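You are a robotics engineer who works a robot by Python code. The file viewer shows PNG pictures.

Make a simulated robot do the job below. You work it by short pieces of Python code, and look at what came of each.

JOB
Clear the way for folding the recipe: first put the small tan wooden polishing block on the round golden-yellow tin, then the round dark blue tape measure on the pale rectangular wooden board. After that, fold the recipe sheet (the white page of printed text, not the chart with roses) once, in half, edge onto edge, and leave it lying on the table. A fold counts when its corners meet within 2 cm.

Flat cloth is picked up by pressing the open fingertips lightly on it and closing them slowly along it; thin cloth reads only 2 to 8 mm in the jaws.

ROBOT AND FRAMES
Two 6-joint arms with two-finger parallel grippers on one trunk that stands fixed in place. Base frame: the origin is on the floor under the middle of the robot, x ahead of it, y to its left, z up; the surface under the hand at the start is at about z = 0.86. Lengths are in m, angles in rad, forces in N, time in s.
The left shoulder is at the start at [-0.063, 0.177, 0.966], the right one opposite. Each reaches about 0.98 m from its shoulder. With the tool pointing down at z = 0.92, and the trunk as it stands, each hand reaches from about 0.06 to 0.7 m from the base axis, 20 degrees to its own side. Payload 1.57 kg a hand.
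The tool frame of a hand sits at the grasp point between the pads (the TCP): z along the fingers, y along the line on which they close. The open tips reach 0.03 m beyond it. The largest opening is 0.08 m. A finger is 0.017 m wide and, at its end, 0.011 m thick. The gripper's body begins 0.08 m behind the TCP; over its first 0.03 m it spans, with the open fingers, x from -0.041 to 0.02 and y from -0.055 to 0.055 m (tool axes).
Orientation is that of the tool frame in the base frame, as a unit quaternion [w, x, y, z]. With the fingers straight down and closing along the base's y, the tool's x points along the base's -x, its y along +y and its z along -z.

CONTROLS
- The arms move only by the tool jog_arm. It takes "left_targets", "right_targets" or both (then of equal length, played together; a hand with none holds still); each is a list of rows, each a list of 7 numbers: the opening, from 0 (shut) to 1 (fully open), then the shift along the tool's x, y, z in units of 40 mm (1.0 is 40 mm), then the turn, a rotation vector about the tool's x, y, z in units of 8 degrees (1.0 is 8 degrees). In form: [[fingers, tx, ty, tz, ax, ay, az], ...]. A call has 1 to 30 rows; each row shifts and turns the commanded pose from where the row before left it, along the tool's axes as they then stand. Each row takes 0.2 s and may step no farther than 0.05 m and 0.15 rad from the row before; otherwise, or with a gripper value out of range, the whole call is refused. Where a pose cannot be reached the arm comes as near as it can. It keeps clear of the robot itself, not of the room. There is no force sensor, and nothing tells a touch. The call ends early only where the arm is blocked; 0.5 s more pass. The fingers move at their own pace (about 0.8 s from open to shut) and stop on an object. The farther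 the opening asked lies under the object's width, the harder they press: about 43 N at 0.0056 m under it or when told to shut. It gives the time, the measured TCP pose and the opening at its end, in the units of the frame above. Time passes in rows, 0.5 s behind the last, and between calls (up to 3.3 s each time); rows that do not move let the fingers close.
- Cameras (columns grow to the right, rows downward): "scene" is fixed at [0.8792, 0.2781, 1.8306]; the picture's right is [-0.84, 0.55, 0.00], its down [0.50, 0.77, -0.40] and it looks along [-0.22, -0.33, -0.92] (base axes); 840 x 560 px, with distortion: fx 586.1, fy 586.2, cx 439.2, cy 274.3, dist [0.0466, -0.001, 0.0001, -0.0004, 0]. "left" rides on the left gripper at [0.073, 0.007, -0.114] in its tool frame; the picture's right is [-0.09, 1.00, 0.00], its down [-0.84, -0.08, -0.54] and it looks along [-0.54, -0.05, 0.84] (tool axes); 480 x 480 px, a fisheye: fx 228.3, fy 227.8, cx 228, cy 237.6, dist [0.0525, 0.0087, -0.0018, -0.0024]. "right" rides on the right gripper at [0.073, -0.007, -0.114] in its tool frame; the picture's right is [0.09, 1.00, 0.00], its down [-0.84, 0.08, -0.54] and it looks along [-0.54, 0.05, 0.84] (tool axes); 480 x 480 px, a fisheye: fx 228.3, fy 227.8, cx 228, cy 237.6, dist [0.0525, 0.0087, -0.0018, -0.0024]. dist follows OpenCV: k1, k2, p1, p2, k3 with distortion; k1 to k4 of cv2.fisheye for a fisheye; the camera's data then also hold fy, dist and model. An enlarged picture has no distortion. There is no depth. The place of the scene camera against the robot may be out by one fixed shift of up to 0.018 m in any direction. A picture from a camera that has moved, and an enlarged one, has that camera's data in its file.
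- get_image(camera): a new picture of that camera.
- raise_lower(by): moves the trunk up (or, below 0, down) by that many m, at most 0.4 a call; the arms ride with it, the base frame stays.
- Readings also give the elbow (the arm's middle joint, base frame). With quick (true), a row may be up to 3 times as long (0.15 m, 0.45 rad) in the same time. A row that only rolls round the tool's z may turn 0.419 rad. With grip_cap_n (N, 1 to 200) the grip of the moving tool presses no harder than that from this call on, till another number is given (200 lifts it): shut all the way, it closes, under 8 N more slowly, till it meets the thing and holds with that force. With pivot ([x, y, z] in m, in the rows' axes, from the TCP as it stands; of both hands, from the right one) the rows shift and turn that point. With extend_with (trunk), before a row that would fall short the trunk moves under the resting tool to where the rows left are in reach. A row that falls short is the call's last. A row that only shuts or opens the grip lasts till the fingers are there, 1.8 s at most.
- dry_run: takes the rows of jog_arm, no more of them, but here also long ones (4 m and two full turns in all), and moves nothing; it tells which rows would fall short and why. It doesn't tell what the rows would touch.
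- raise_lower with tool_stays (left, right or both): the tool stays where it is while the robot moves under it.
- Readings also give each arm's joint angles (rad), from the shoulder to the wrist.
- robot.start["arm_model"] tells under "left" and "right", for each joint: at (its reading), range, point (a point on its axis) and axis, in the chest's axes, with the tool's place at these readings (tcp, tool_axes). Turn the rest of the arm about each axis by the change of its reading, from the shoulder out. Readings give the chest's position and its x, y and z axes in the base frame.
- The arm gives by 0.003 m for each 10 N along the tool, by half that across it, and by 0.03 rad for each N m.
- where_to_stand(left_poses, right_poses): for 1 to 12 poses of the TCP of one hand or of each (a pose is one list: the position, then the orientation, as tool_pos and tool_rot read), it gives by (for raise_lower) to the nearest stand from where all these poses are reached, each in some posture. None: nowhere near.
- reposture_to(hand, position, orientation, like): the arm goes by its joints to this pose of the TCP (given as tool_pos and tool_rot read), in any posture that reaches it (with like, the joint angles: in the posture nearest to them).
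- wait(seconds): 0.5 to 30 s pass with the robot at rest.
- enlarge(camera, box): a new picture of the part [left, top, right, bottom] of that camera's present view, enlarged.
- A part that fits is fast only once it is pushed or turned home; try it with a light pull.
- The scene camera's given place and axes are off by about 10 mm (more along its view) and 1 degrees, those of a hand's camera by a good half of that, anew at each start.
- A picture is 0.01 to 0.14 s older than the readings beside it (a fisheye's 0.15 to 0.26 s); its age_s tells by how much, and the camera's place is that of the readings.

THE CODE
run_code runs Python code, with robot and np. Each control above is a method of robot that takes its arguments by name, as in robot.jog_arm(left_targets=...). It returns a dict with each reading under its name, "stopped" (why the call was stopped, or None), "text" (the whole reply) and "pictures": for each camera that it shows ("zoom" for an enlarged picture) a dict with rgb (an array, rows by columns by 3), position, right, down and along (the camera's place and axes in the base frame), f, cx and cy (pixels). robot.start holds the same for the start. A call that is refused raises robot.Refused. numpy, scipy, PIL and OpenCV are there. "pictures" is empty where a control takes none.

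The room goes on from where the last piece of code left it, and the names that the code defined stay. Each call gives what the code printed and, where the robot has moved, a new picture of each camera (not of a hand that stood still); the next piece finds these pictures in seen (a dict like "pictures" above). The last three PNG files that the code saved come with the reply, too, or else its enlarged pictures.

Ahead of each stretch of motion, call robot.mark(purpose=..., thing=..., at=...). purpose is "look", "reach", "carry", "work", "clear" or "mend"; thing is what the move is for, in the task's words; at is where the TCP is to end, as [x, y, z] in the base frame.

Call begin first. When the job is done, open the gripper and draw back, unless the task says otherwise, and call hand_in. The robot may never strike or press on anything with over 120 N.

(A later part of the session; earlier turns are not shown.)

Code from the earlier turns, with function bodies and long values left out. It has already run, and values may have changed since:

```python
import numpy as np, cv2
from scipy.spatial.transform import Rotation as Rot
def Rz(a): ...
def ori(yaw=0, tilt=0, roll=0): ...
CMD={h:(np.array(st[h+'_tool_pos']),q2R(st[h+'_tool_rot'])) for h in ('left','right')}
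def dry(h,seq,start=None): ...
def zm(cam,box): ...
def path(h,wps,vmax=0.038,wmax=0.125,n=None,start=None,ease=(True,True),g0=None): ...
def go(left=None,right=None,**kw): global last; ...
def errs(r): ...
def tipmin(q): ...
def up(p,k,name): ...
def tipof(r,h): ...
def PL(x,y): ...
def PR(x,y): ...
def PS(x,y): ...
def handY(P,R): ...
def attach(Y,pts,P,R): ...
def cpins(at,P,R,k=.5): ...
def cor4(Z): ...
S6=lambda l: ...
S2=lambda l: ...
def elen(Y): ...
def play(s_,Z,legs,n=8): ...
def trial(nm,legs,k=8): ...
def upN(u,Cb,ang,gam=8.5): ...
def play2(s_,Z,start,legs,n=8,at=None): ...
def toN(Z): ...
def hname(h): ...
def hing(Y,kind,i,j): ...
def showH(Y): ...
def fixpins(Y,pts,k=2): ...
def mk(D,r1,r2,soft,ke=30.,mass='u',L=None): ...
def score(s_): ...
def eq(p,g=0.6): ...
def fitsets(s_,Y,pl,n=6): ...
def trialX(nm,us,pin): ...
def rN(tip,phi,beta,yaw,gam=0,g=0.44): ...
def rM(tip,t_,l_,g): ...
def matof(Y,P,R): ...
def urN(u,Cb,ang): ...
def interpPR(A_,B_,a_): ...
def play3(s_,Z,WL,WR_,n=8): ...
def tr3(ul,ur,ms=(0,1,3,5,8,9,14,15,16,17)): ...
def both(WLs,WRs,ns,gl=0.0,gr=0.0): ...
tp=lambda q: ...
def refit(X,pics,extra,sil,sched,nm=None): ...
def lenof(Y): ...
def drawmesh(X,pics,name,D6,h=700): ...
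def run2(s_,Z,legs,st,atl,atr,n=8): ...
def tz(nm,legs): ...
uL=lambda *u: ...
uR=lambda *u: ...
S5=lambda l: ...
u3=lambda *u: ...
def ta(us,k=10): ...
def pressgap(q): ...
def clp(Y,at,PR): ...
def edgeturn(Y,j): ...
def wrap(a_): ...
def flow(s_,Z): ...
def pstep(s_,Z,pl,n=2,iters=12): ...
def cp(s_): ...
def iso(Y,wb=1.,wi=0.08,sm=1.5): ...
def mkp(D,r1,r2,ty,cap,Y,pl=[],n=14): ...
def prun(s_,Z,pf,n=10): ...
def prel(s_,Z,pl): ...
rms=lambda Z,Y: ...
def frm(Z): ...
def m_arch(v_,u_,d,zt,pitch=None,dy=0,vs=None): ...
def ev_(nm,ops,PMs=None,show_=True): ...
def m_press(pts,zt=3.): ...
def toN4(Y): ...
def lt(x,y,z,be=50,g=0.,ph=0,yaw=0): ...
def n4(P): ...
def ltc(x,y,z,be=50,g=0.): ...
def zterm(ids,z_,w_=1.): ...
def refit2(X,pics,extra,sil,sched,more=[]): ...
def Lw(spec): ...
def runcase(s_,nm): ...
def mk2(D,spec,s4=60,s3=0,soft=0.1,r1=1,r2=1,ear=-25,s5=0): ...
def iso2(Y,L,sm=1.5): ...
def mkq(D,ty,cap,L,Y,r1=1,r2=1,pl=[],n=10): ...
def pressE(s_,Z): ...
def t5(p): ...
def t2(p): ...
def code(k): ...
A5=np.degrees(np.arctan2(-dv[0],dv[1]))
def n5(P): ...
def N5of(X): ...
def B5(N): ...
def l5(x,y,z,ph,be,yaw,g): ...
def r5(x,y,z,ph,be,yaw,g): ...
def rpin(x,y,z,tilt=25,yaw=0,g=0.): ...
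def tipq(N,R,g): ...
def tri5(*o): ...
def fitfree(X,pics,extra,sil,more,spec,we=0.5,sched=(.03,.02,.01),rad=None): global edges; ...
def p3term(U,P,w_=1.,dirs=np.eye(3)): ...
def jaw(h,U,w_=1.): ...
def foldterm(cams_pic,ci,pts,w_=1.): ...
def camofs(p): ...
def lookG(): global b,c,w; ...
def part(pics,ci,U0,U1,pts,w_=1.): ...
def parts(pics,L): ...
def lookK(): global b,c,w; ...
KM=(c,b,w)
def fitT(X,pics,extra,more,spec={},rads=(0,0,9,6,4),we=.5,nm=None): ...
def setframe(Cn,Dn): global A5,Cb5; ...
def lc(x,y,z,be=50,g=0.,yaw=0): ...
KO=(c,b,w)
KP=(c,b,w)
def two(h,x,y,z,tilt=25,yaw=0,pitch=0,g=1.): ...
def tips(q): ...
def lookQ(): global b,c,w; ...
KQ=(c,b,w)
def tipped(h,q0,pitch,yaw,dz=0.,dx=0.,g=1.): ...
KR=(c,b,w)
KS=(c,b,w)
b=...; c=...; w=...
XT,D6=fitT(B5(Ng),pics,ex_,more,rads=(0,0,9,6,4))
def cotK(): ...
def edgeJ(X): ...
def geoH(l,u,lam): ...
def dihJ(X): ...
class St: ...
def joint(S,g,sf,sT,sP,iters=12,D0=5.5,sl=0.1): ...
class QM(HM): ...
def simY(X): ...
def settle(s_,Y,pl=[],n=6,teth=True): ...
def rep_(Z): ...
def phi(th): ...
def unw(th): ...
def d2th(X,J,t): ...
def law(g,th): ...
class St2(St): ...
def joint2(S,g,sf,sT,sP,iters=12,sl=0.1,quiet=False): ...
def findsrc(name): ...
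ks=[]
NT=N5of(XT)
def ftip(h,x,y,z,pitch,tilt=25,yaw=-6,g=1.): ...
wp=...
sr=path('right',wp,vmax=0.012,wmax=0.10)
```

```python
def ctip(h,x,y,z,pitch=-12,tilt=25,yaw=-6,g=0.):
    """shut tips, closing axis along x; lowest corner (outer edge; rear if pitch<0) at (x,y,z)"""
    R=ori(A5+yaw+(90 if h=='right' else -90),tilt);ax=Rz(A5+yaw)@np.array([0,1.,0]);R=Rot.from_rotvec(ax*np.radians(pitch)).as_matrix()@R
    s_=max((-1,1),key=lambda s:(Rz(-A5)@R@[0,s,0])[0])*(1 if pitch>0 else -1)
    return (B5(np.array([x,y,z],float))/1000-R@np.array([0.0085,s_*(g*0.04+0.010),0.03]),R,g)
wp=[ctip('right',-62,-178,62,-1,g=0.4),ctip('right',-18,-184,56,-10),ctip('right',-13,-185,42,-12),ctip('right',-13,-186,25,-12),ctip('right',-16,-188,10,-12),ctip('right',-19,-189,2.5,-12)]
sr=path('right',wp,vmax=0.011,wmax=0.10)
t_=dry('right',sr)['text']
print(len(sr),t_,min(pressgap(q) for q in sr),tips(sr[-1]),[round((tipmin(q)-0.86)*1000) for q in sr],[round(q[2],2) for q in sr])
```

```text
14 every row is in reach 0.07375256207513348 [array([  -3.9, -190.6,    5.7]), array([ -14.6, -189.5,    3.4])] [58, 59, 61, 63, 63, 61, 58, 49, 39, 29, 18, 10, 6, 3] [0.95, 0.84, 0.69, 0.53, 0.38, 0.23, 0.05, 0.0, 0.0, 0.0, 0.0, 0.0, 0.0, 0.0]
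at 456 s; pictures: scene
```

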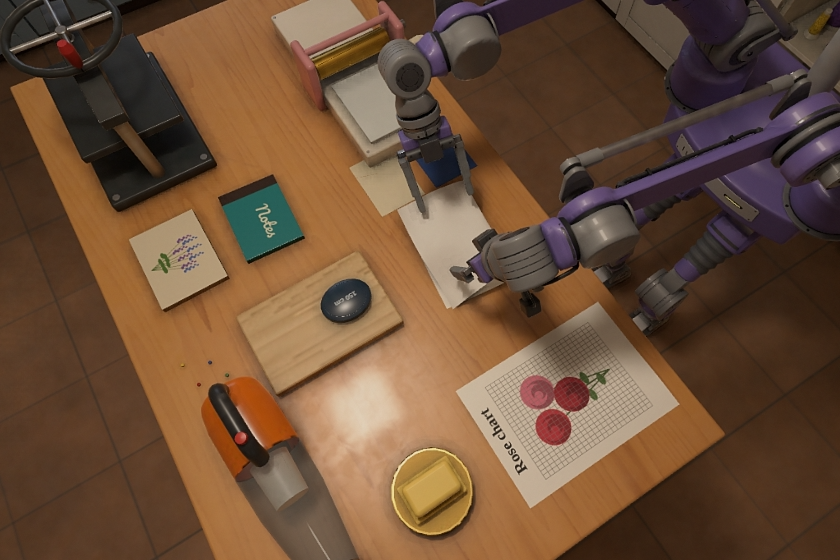

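```python
robot.mark(purpose='work',thing='recipe sheet',at=[float(v) for v in sr[-1][0]])
r=go(right=sr);errs(r)
def lookU(lb=[120,70,370,260],rb=[110,70,400,300]):
    global c,w,b
    c=zm('scene',[385,175,550,325]);w=zm('left',lb);b=zm('right',rb);up(c,1.5,'c.png');up(w,2,'l.png');up(b,2,'r.png')
lookU()
```

```text
left [ 0.6 -0.   1. ] err mm [-0.6 -1.  -0.2] rot deg [-0.1  0.2 -0.1] w 0.0801
right [ 0.6 -0.2  0.9] err mm [ 0.5  1.  -0.7] rot deg [0.3 0.3 0.1] w 0.0
stopped: None clock 459.5 chest [-0.0921, 0.001, 0.9705]
left [-0.6 -1.  -0.2] [-1.7  3.3 -1.1] 0.0801
right [ 0.5  1.  -0.7] [4.5 4.8 1.6] 0.0
at 460 s; pictures: scene, right, c.png, l.png, r.png
```

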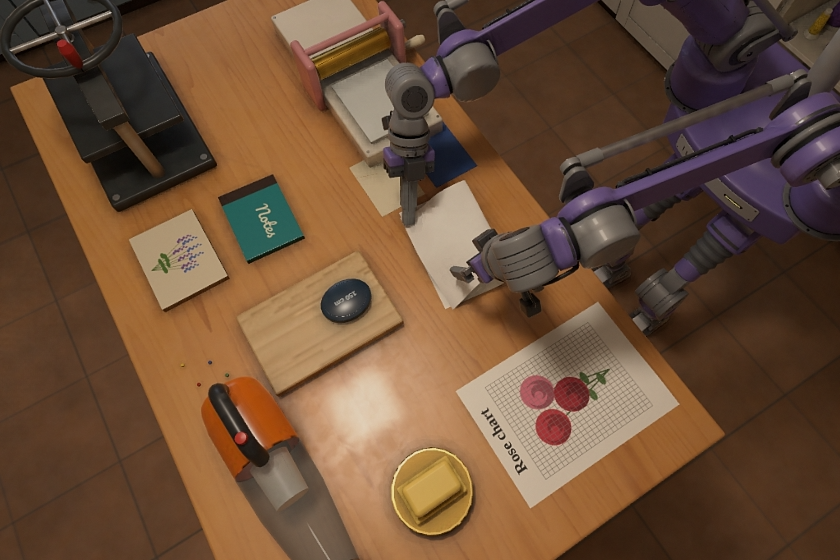

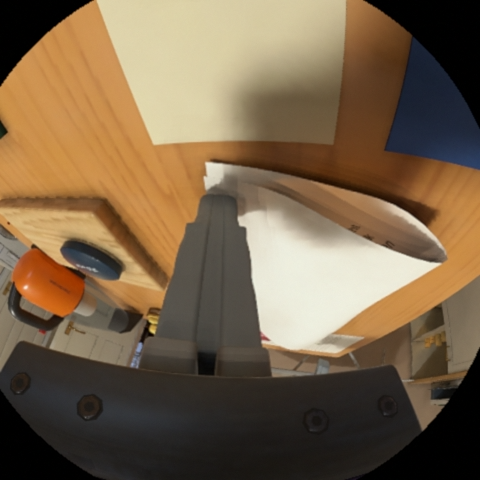

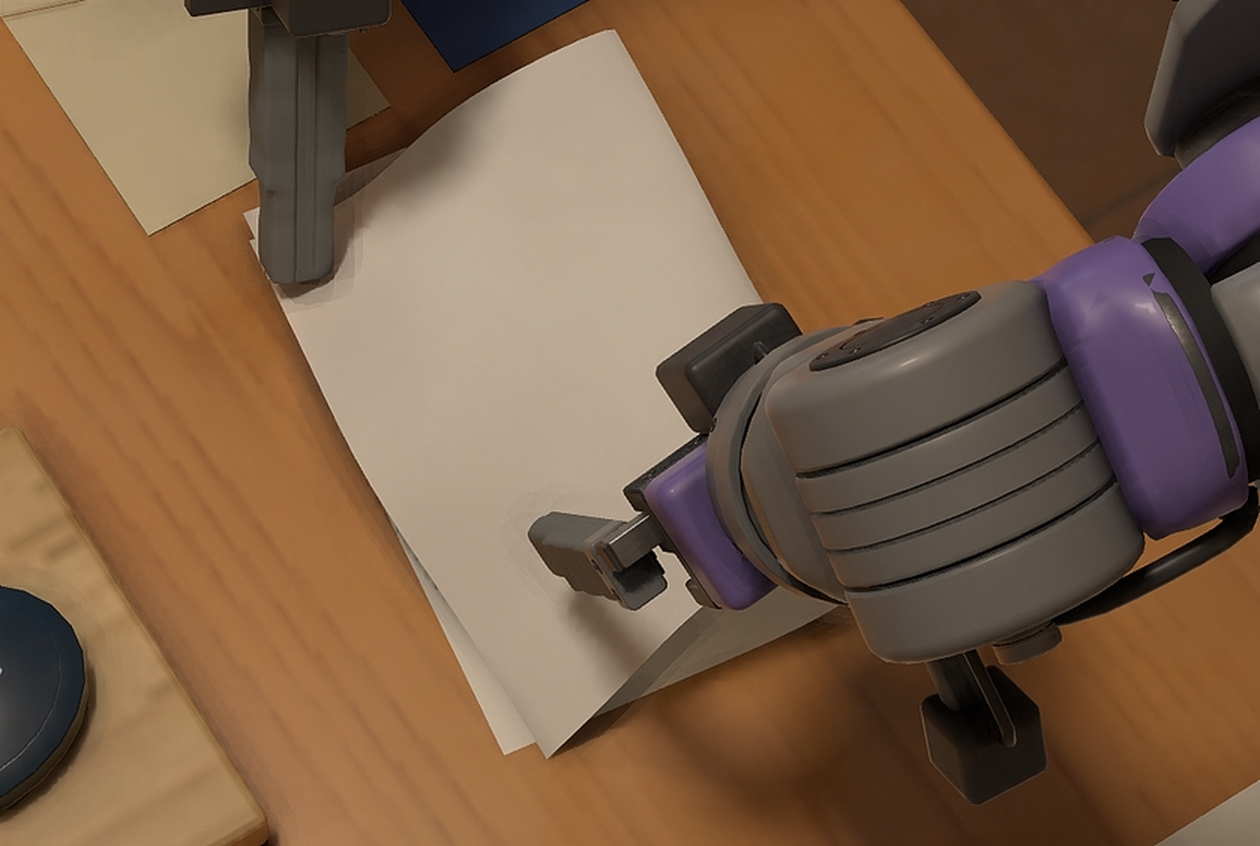

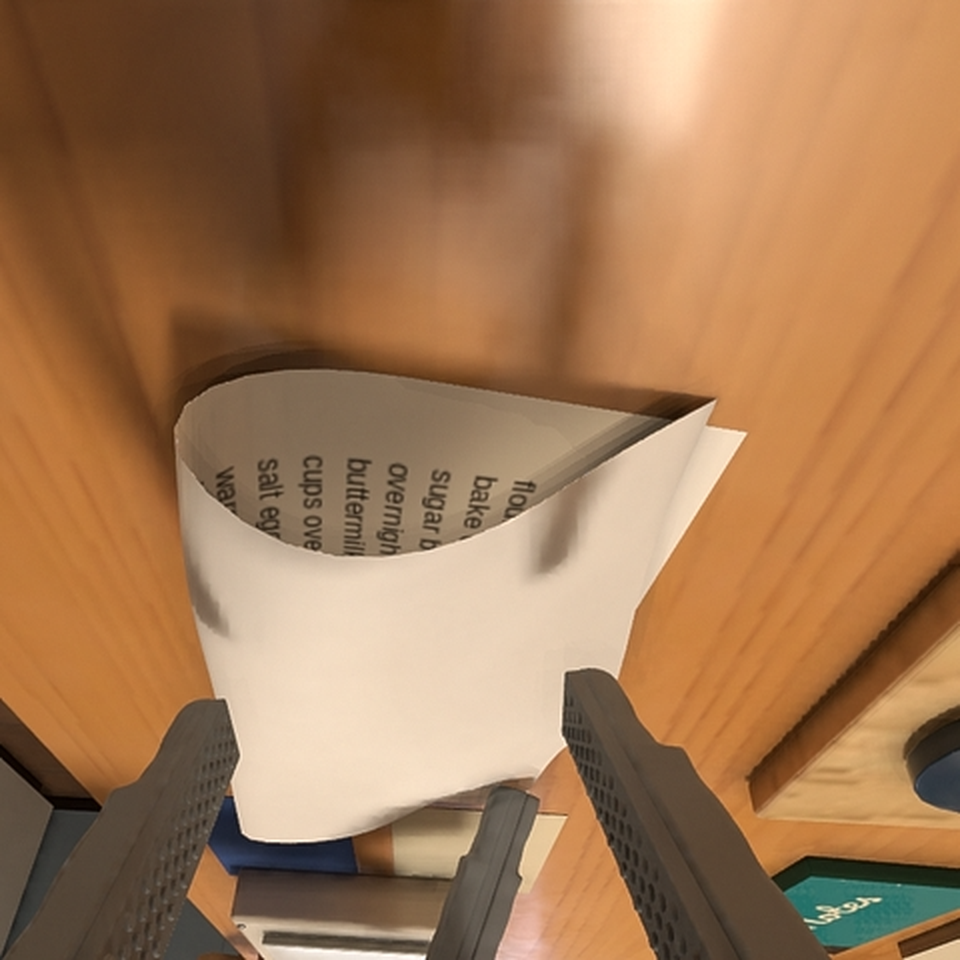

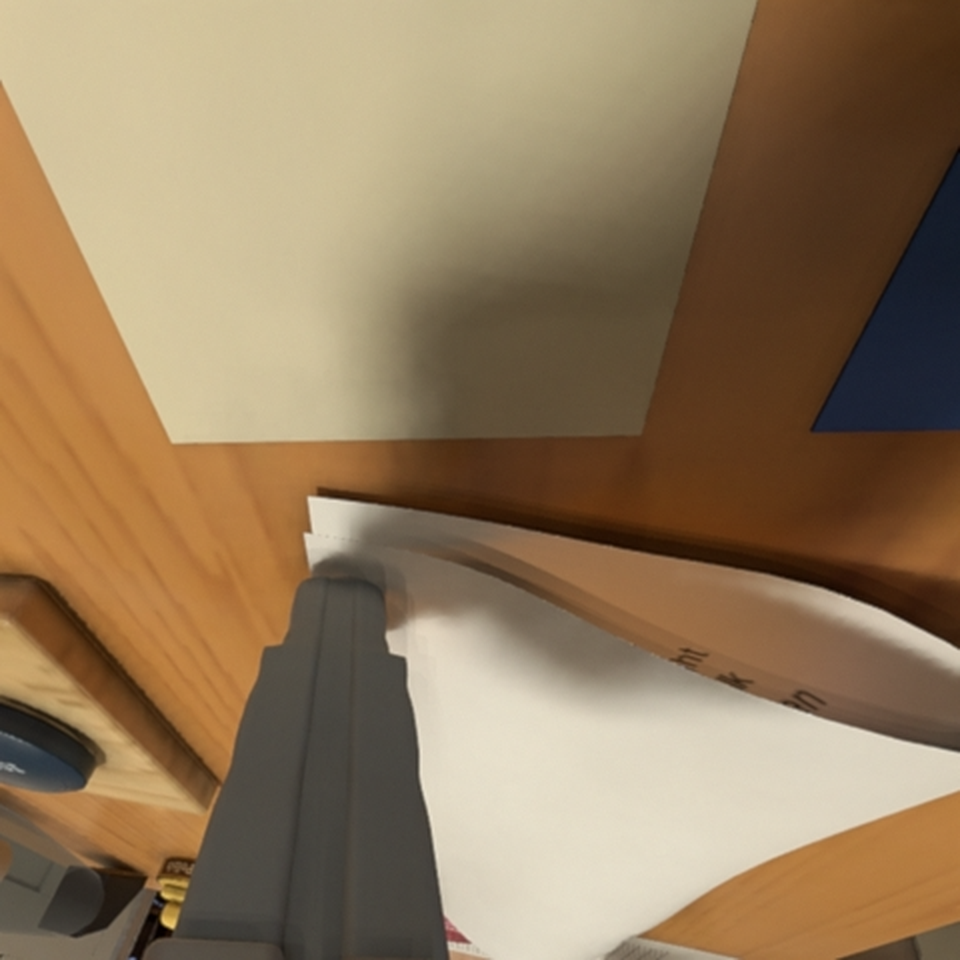

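```python
KU=(c,b,w)
np.set_printoptions(precision=0,suppress=True,linewidth=220)
for nm in ['XN','XO','XP_']:
    print(nm);print(N5of(eval(nm)).reshape(9,15)[2:])
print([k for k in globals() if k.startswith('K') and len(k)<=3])
import os
print(sorted(os.listdir('.'))[-40:])
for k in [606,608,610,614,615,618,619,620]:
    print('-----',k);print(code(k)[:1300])
```

```text
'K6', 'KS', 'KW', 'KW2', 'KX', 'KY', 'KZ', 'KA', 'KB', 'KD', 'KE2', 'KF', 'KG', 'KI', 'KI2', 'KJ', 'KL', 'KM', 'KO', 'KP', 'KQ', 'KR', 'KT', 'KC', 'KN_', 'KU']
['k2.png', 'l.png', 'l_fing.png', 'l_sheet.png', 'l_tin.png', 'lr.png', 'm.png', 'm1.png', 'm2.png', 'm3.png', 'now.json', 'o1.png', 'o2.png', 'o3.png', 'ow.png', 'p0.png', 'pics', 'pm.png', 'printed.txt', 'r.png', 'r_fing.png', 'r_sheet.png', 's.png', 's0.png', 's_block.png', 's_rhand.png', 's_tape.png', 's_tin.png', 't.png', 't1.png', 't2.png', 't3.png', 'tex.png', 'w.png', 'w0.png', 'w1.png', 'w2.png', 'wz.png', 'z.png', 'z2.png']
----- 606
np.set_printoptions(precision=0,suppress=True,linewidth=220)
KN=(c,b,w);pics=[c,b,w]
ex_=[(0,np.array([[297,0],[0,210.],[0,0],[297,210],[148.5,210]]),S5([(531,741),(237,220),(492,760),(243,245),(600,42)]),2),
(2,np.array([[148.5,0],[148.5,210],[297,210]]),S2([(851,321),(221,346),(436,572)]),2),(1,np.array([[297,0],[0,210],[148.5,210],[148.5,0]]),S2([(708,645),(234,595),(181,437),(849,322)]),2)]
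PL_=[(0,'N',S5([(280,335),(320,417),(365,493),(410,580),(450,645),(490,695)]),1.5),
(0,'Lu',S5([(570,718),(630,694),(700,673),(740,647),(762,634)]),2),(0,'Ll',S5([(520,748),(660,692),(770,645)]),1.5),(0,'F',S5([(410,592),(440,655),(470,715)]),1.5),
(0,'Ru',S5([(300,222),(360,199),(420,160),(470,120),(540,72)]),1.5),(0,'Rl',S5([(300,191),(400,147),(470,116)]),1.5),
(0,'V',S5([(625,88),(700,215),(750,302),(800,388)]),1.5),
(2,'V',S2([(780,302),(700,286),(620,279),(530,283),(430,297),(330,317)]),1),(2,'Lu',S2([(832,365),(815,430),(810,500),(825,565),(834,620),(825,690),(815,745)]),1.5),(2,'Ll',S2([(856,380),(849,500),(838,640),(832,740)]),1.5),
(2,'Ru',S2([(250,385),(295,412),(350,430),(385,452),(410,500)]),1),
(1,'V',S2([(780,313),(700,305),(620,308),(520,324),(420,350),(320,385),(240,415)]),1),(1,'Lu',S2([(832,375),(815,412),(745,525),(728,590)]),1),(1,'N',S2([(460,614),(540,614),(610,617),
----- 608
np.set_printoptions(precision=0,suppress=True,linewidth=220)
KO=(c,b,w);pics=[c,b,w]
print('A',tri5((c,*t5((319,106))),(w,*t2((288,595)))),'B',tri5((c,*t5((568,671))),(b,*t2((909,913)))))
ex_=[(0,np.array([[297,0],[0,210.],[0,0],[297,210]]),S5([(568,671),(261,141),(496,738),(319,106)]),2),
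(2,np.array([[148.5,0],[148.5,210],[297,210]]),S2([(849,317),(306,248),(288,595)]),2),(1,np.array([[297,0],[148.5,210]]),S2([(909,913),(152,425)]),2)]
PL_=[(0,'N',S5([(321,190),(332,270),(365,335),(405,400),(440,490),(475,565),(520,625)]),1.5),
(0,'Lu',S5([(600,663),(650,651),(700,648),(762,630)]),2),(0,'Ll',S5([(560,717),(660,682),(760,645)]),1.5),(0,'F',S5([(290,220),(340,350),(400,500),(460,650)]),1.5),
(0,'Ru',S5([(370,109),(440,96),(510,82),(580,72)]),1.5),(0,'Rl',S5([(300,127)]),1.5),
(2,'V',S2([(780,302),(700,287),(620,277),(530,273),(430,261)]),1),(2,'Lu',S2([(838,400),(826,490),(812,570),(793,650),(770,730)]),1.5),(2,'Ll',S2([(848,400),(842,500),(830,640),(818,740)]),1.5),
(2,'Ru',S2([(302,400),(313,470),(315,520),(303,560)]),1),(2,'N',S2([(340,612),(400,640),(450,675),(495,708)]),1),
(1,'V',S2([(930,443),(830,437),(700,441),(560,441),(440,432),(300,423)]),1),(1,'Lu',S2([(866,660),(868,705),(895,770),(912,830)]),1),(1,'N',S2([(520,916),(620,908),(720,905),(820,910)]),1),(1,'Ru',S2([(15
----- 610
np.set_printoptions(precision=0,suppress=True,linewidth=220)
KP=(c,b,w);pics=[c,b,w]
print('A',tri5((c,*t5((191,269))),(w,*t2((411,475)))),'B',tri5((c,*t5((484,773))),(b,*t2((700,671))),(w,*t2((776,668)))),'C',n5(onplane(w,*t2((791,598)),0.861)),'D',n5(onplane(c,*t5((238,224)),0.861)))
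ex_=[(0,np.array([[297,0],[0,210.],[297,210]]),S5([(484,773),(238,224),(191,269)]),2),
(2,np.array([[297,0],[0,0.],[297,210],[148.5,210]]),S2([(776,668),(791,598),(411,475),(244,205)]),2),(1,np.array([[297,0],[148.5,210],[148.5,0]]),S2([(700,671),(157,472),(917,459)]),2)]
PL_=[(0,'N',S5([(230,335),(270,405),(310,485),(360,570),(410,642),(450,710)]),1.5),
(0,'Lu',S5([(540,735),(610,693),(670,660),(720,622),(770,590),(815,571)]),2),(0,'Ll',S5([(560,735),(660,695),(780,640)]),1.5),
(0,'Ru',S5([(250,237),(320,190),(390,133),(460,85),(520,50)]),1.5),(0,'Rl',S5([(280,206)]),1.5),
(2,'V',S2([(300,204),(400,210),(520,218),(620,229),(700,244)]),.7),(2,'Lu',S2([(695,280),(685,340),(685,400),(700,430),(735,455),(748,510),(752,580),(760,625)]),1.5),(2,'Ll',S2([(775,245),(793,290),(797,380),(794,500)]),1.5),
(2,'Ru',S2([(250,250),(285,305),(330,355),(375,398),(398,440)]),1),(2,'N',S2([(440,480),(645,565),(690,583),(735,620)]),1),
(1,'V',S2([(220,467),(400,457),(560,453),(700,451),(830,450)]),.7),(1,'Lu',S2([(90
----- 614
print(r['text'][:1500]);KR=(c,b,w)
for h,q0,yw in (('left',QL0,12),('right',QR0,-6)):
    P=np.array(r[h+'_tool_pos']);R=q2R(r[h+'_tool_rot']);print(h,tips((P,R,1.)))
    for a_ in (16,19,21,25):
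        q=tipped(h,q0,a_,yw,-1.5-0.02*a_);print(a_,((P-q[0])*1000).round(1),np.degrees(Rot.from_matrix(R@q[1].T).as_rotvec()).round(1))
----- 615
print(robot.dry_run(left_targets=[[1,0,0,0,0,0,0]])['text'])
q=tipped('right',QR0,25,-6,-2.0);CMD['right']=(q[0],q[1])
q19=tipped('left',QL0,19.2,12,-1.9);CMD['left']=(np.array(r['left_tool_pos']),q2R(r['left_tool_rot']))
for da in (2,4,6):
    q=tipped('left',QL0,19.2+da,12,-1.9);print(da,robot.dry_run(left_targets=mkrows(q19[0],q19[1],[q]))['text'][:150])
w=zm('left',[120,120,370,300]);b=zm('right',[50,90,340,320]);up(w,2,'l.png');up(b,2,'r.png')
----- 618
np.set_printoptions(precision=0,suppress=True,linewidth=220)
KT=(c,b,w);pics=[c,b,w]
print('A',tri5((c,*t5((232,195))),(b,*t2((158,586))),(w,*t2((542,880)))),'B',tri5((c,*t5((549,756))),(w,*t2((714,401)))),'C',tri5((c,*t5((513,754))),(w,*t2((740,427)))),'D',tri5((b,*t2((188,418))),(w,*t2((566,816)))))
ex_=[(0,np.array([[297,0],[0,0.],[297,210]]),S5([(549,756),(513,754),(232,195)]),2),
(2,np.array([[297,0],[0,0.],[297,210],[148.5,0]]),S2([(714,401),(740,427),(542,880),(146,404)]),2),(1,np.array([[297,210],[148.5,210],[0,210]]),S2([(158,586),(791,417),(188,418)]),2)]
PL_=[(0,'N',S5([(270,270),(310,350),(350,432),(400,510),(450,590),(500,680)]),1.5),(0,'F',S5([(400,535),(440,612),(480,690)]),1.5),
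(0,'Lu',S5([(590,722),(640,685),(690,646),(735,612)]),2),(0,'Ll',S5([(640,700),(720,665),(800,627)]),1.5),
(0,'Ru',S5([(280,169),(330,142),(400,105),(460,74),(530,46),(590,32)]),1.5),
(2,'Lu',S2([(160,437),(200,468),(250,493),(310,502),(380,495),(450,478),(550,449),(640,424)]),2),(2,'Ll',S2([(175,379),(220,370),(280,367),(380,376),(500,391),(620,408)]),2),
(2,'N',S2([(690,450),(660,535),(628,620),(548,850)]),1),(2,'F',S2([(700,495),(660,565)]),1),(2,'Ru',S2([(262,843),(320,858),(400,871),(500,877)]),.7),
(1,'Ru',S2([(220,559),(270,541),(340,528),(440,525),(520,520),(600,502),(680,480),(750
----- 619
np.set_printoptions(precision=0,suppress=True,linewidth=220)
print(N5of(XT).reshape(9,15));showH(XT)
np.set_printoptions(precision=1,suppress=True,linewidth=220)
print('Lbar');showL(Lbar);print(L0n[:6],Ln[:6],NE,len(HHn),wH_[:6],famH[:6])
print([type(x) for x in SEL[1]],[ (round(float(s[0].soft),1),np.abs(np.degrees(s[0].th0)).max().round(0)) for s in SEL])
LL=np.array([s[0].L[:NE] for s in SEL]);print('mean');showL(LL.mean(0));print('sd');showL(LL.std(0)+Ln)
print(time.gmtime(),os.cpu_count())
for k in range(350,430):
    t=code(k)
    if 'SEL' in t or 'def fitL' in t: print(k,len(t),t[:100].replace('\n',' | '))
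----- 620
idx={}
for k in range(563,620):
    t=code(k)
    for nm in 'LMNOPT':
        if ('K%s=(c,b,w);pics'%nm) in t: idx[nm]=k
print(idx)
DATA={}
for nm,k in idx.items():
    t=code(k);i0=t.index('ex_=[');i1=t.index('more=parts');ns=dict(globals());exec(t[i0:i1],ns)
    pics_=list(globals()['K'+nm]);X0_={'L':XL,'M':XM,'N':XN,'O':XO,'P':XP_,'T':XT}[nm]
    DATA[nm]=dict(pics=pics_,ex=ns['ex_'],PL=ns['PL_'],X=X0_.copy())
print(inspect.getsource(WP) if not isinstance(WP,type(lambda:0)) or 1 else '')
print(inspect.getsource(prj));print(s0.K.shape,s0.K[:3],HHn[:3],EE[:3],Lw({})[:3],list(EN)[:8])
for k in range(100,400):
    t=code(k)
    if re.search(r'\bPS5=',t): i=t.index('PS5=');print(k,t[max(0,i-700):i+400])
at 460 s; pictures: none, as the robot has not moved
```

```python
from PIL import Image
def mosaic(Ks,name,h=420):
    rows=[]
    for K in Ks:
        ims=[Image.fromarray(p['rgb']) for p in K];ims=[im.resize((int(im.width*h/im.height),h),Image.LANCZOS) for im in ims]
        rows.append(np.hstack([np.array(i) for i in ims]))
    W=max(r_.shape[1] for r_ in rows);rows=[np.pad(r_,((0,0),(0,W-r_.shape[1]),(0,0))) for r_ in rows]
    Image.fromarray(np.vstack(rows)).save(name)
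mosaic([KO,KP],'m1.png',500);mosaic([KQ,KR],'m2.png',500);mosaic([KS,KM],'m3.png',500)
for nm in ['XO']:
    print(nm);print(N5of(eval(nm)).reshape(9,15)[2:])
```

```text
XO
[[ -74.   -2.    3.  -75.  -54.    3.  -75. -107.    5.  -76. -158.   14.  -80. -209.   27.]
 [-111.   -2.    1. -112.  -55.    0. -112. -107.    0. -111. -159.   -0. -112. -210.    9.]
 [-148.   -3.    1. -150.  -55.   -1. -148. -107.    8. -148. -157.   -1. -149. -206.    8.]
 [-110.   -4.    3. -113.  -56.    2. -111. -107.   -1. -110. -158.    3. -115. -206.   20.]
 [ -71.   -9.    1.  -80.  -57.   20.  -74. -106.    6.  -74. -158.   13.  -83. -203.   37.]
 [ -53.   -3.   33.  -43.  -54.   26.  -41. -105.   24.  -41. -157.   29.  -47. -207.   41.]
 [ -23.   -0.   52.  -11.  -51.   45.  -16. -102.   52.  -11. -153.   50.  -27. -198.   69.]]
at 460 s; pictures: m1.png, m2.png, m3.png
```

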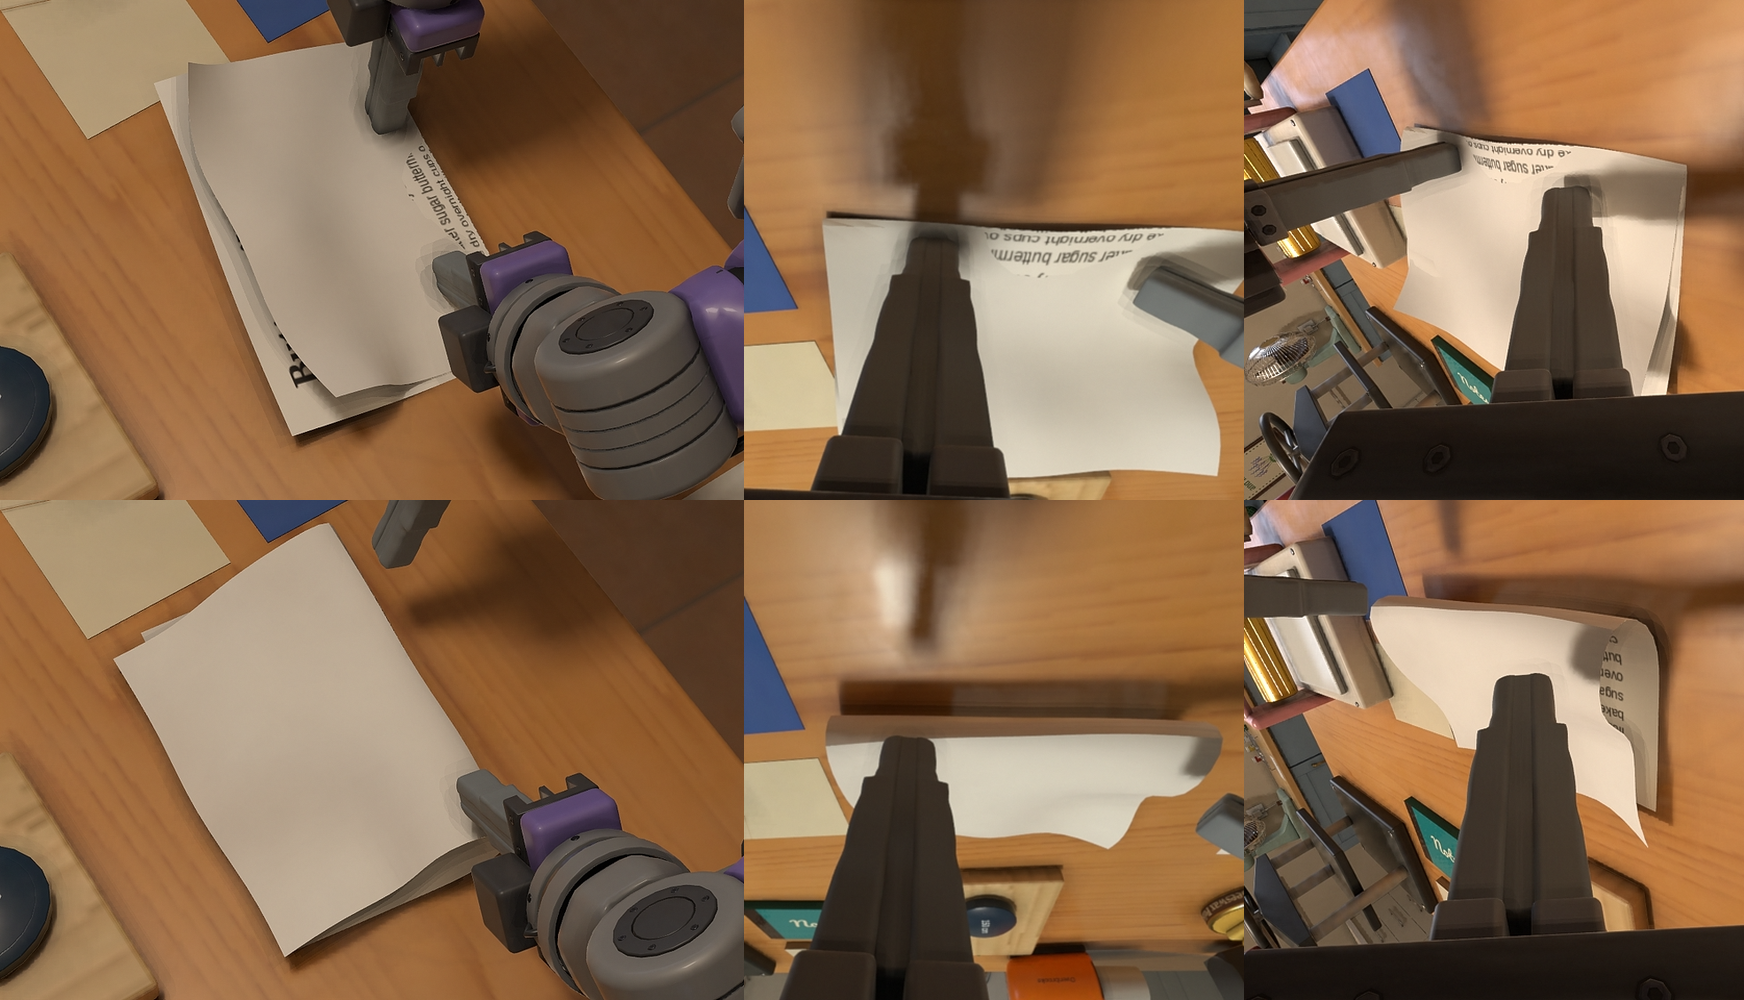

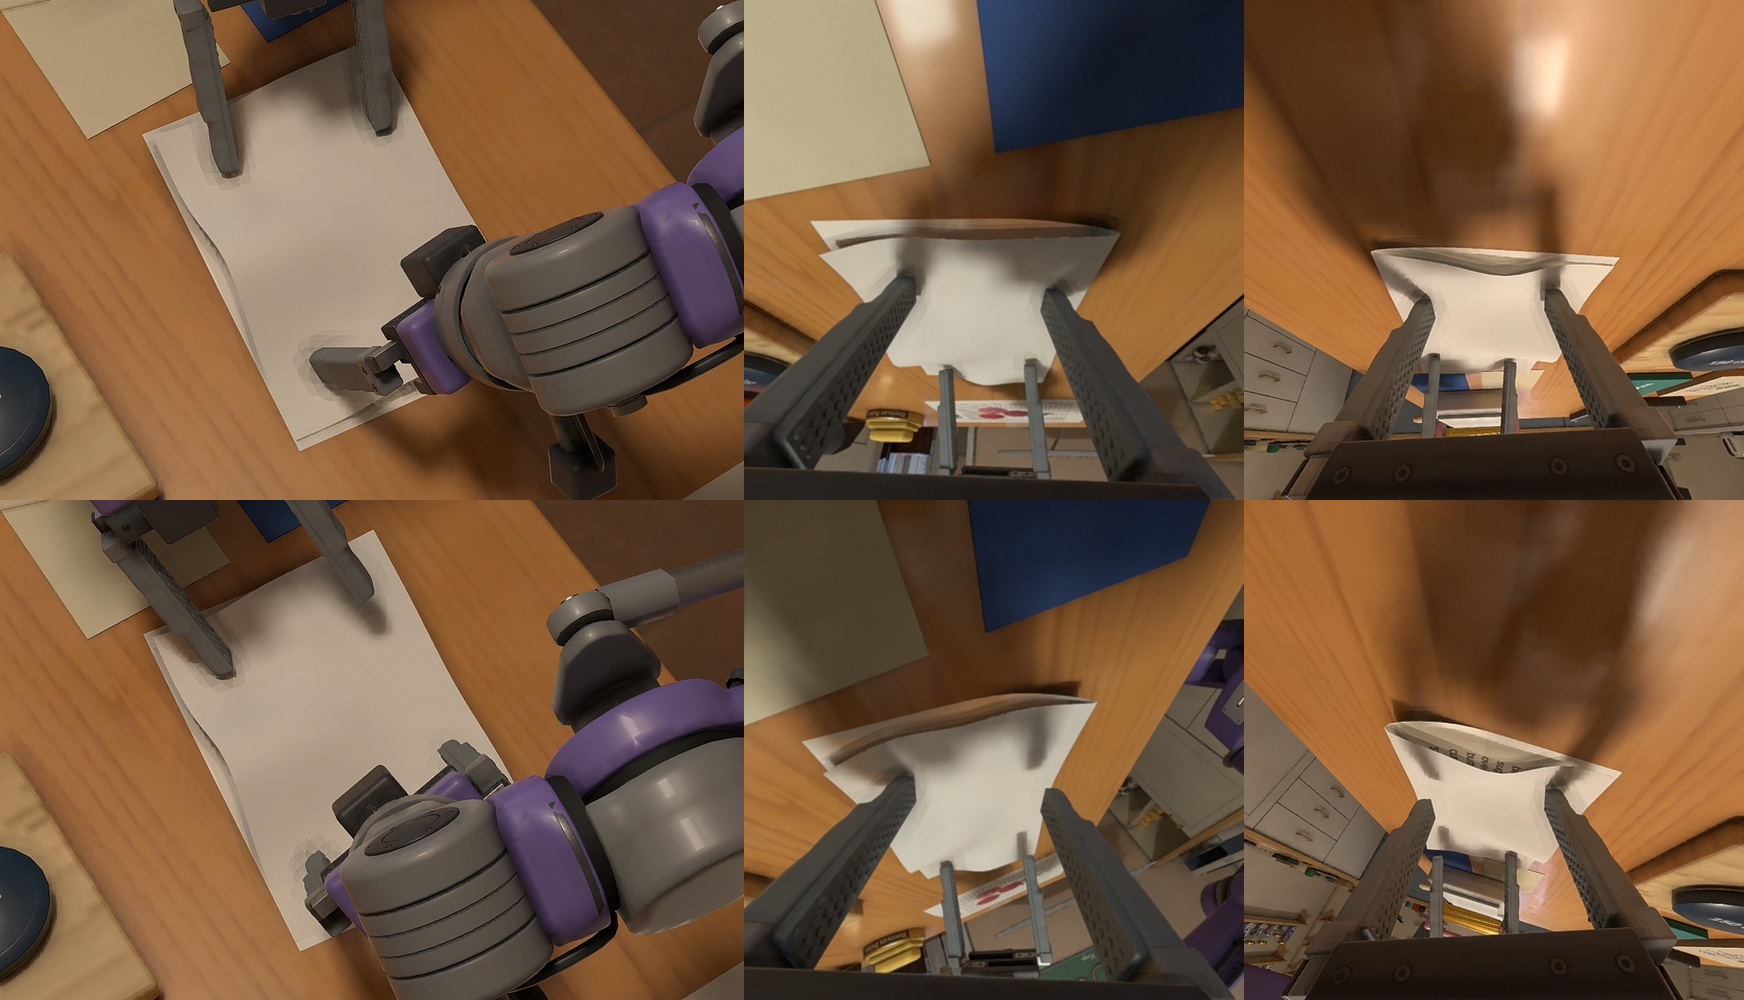

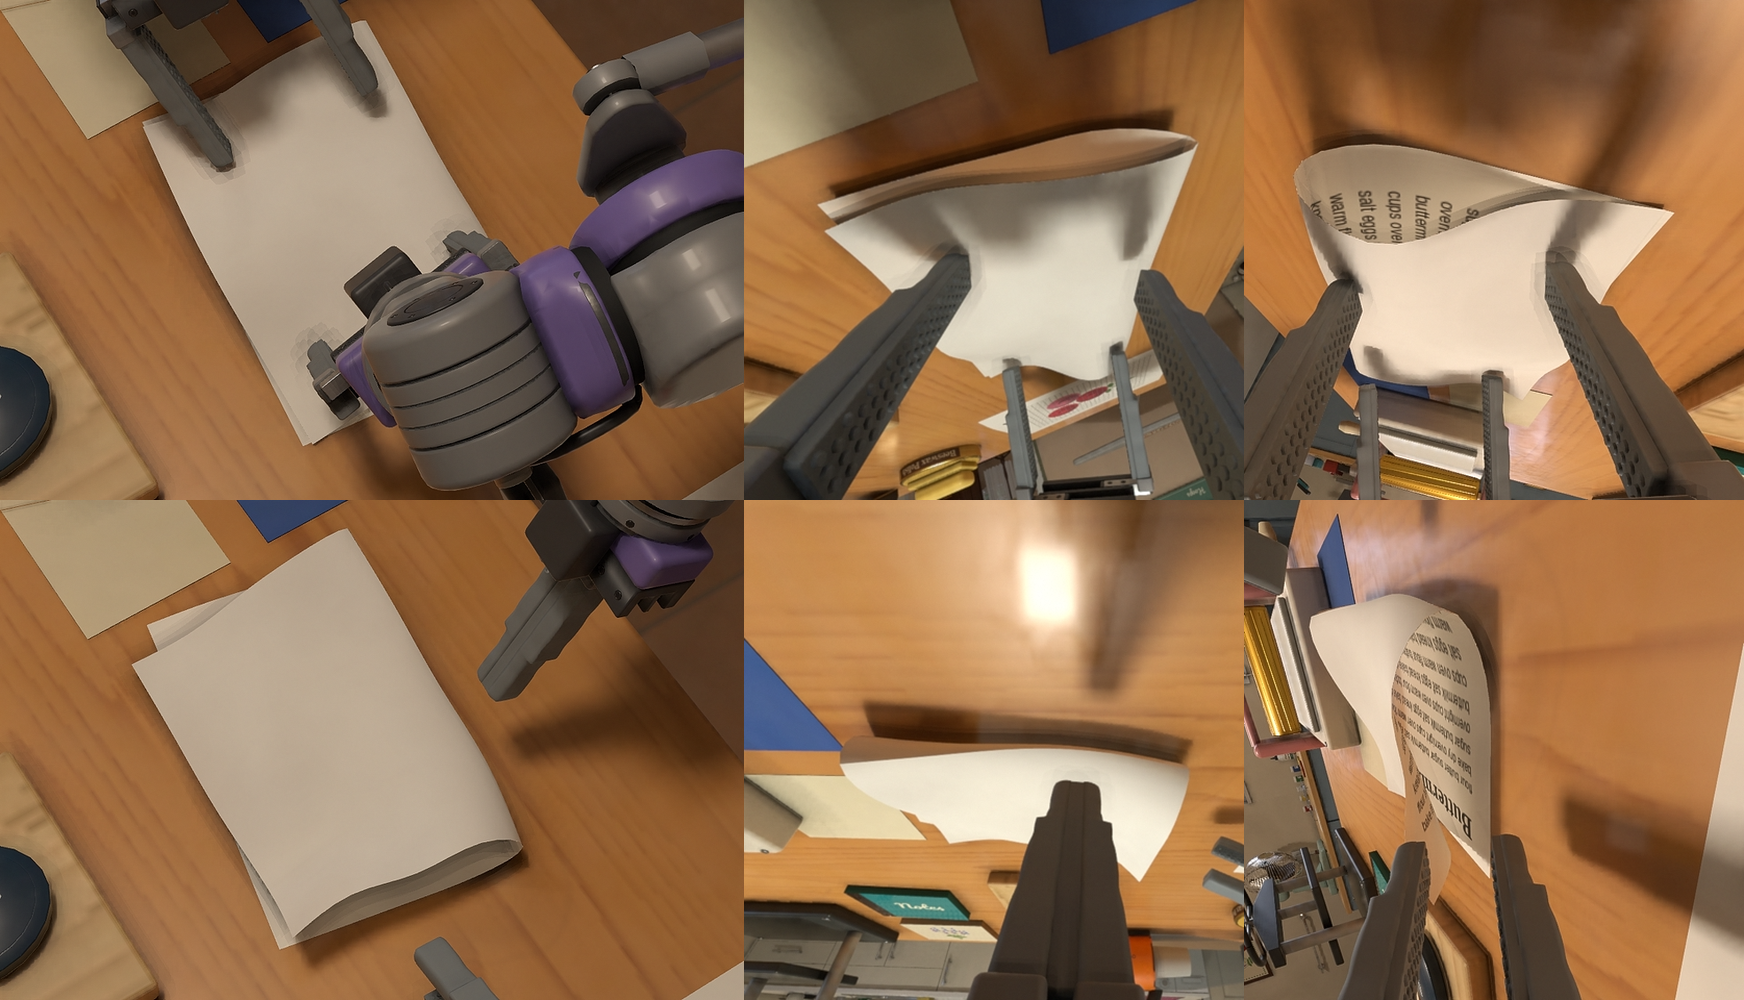

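```python
fs=sorted(os.listdir('pics'))
import json
js=sorted([f for f in fs if f.endswith('.json')],key=lambda f:(int(f.split('_')[0]),f))
print(json.load(open('pics/'+js[100])))
sc=[f for f in js if 'scene' in f];print(len(sc));print([f.split('_')[0] for f in sc][:120])
```

```text
{'position': [0.4647, -0.1959, 1.005], 'right': [-0.9959, -0.0909, -0.0015], 'down': [-0.0771, 0.8363, 0.5429], 'along': [-0.0482, 0.5407, -0.8399], 'f': 426.7, 'cx': 209.6, 'cy': 316.0, 'age_s': 0.168}
195
['000', '001', '027', '105', '108', '166', '173', '175', '180', '184', '191', '196', '198', '203', '207', '213', '219', '230', '234', '239', '248', '252', '257', '261', '266', '273', '283', '290', '296', '303', '309', '315', '320', '330', '335', '346', '352', '357', '365', '366', '379', '388', '390', '395', '403', '408', '416', '421', '426', '431', '439', '447', '452', '457', '462', '468', '473', '478', '483', '490', '495', '500', '508', '516', '524', '531', '536', '541', '546', '551', '557', '562', '569', '574', '579', '584', '590', '592', '598', '606', '611', '619', '632', '637', '655', '660', '664', '668', '672', '676', '682', '691', '695', '699', '706', '714', '724', '728', '732', '736', '747', '753', '756', '761', '766', '773', '781', '786', '791', '796', '801', '810', '816', '825', '831', '834', '840', '848', '853', '858']
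at 460 s; pictures: none, as the robot has not moved
```

```python
from PIL import ImageDraw
def sheet_(ids,name,box=(380,190,580,380),k=1.5,cols=6):
    ims=[]
    for i in ids:
        im=Image.open('pics/%s_scene.png'%i).convert('RGB').crop(box);im=im.resize((int(im.width*k),int(im.height*k)),Image.LANCZOS);ImageDraw.Draw(im).text((4,4),i,fill=(255,255,0));ims.append(np.array(im))
    while len(ims)%cols: ims.append(ims[0]*0)
    Image.fromarray(np.vstack([np.hstack(ims[j:j+cols]) for j in range(0,len(ims),cols)])).save(name)
ids=[f.split('_')[0] for f in sc]
sheet_(ids[22:46],'m1.png')
```

```text
at 460 s; pictures: m1.png
```

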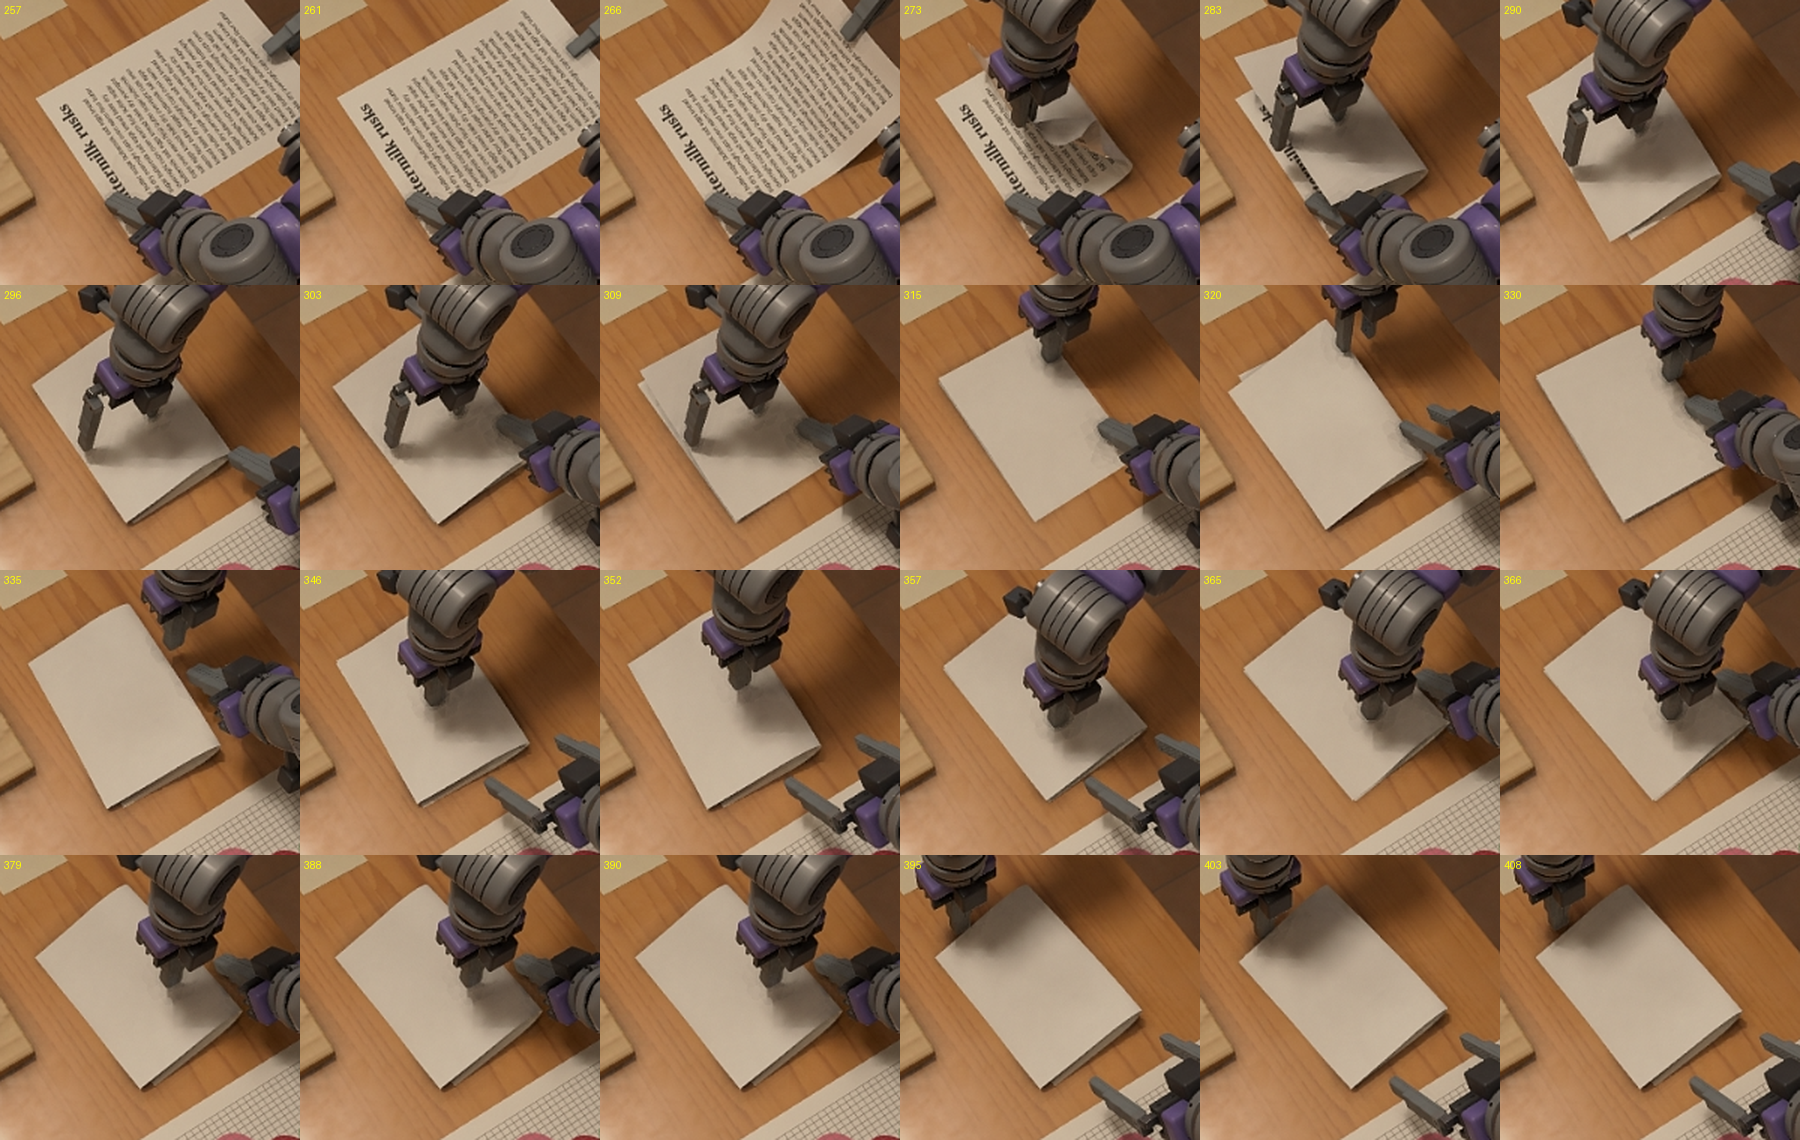

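```python
def view(idl,name,h=450):
    ims=[]
    for i in idl:
        for f in fs:
            if f.startswith('%03d_'%i) and f.endswith('.png') and 'scene' not in f:
                im=Image.open('pics/'+f).convert('RGB');im=im.resize((int(im.width*h/im.height),h),Image.LANCZOS);ImageDraw.Draw(im).text((4,4),f,fill=(255,255,0));ims.append(np.array(im))
    rows=[];cur=[]
    for im in ims:
        if sum(x.shape[1] for x in cur)+im.shape[1]>1900: rows.append(np.hstack(cur));cur=[]
        cur.append(im)
    rows.append(np.hstack(cur));W=max(r_.shape[1] for r_ in rows)
    Image.fromarray(np.vstack([np.pad(r_,((0,0),(0,W-r_.shape[1]),(0,0))) for r_ in rows])).save(name)
view([312,313,314,317,318,319],'m1.png');view([327,328,329,332,333,334],'m2.png')
```

```text
at 460 s; pictures: m1.png, m2.png
```

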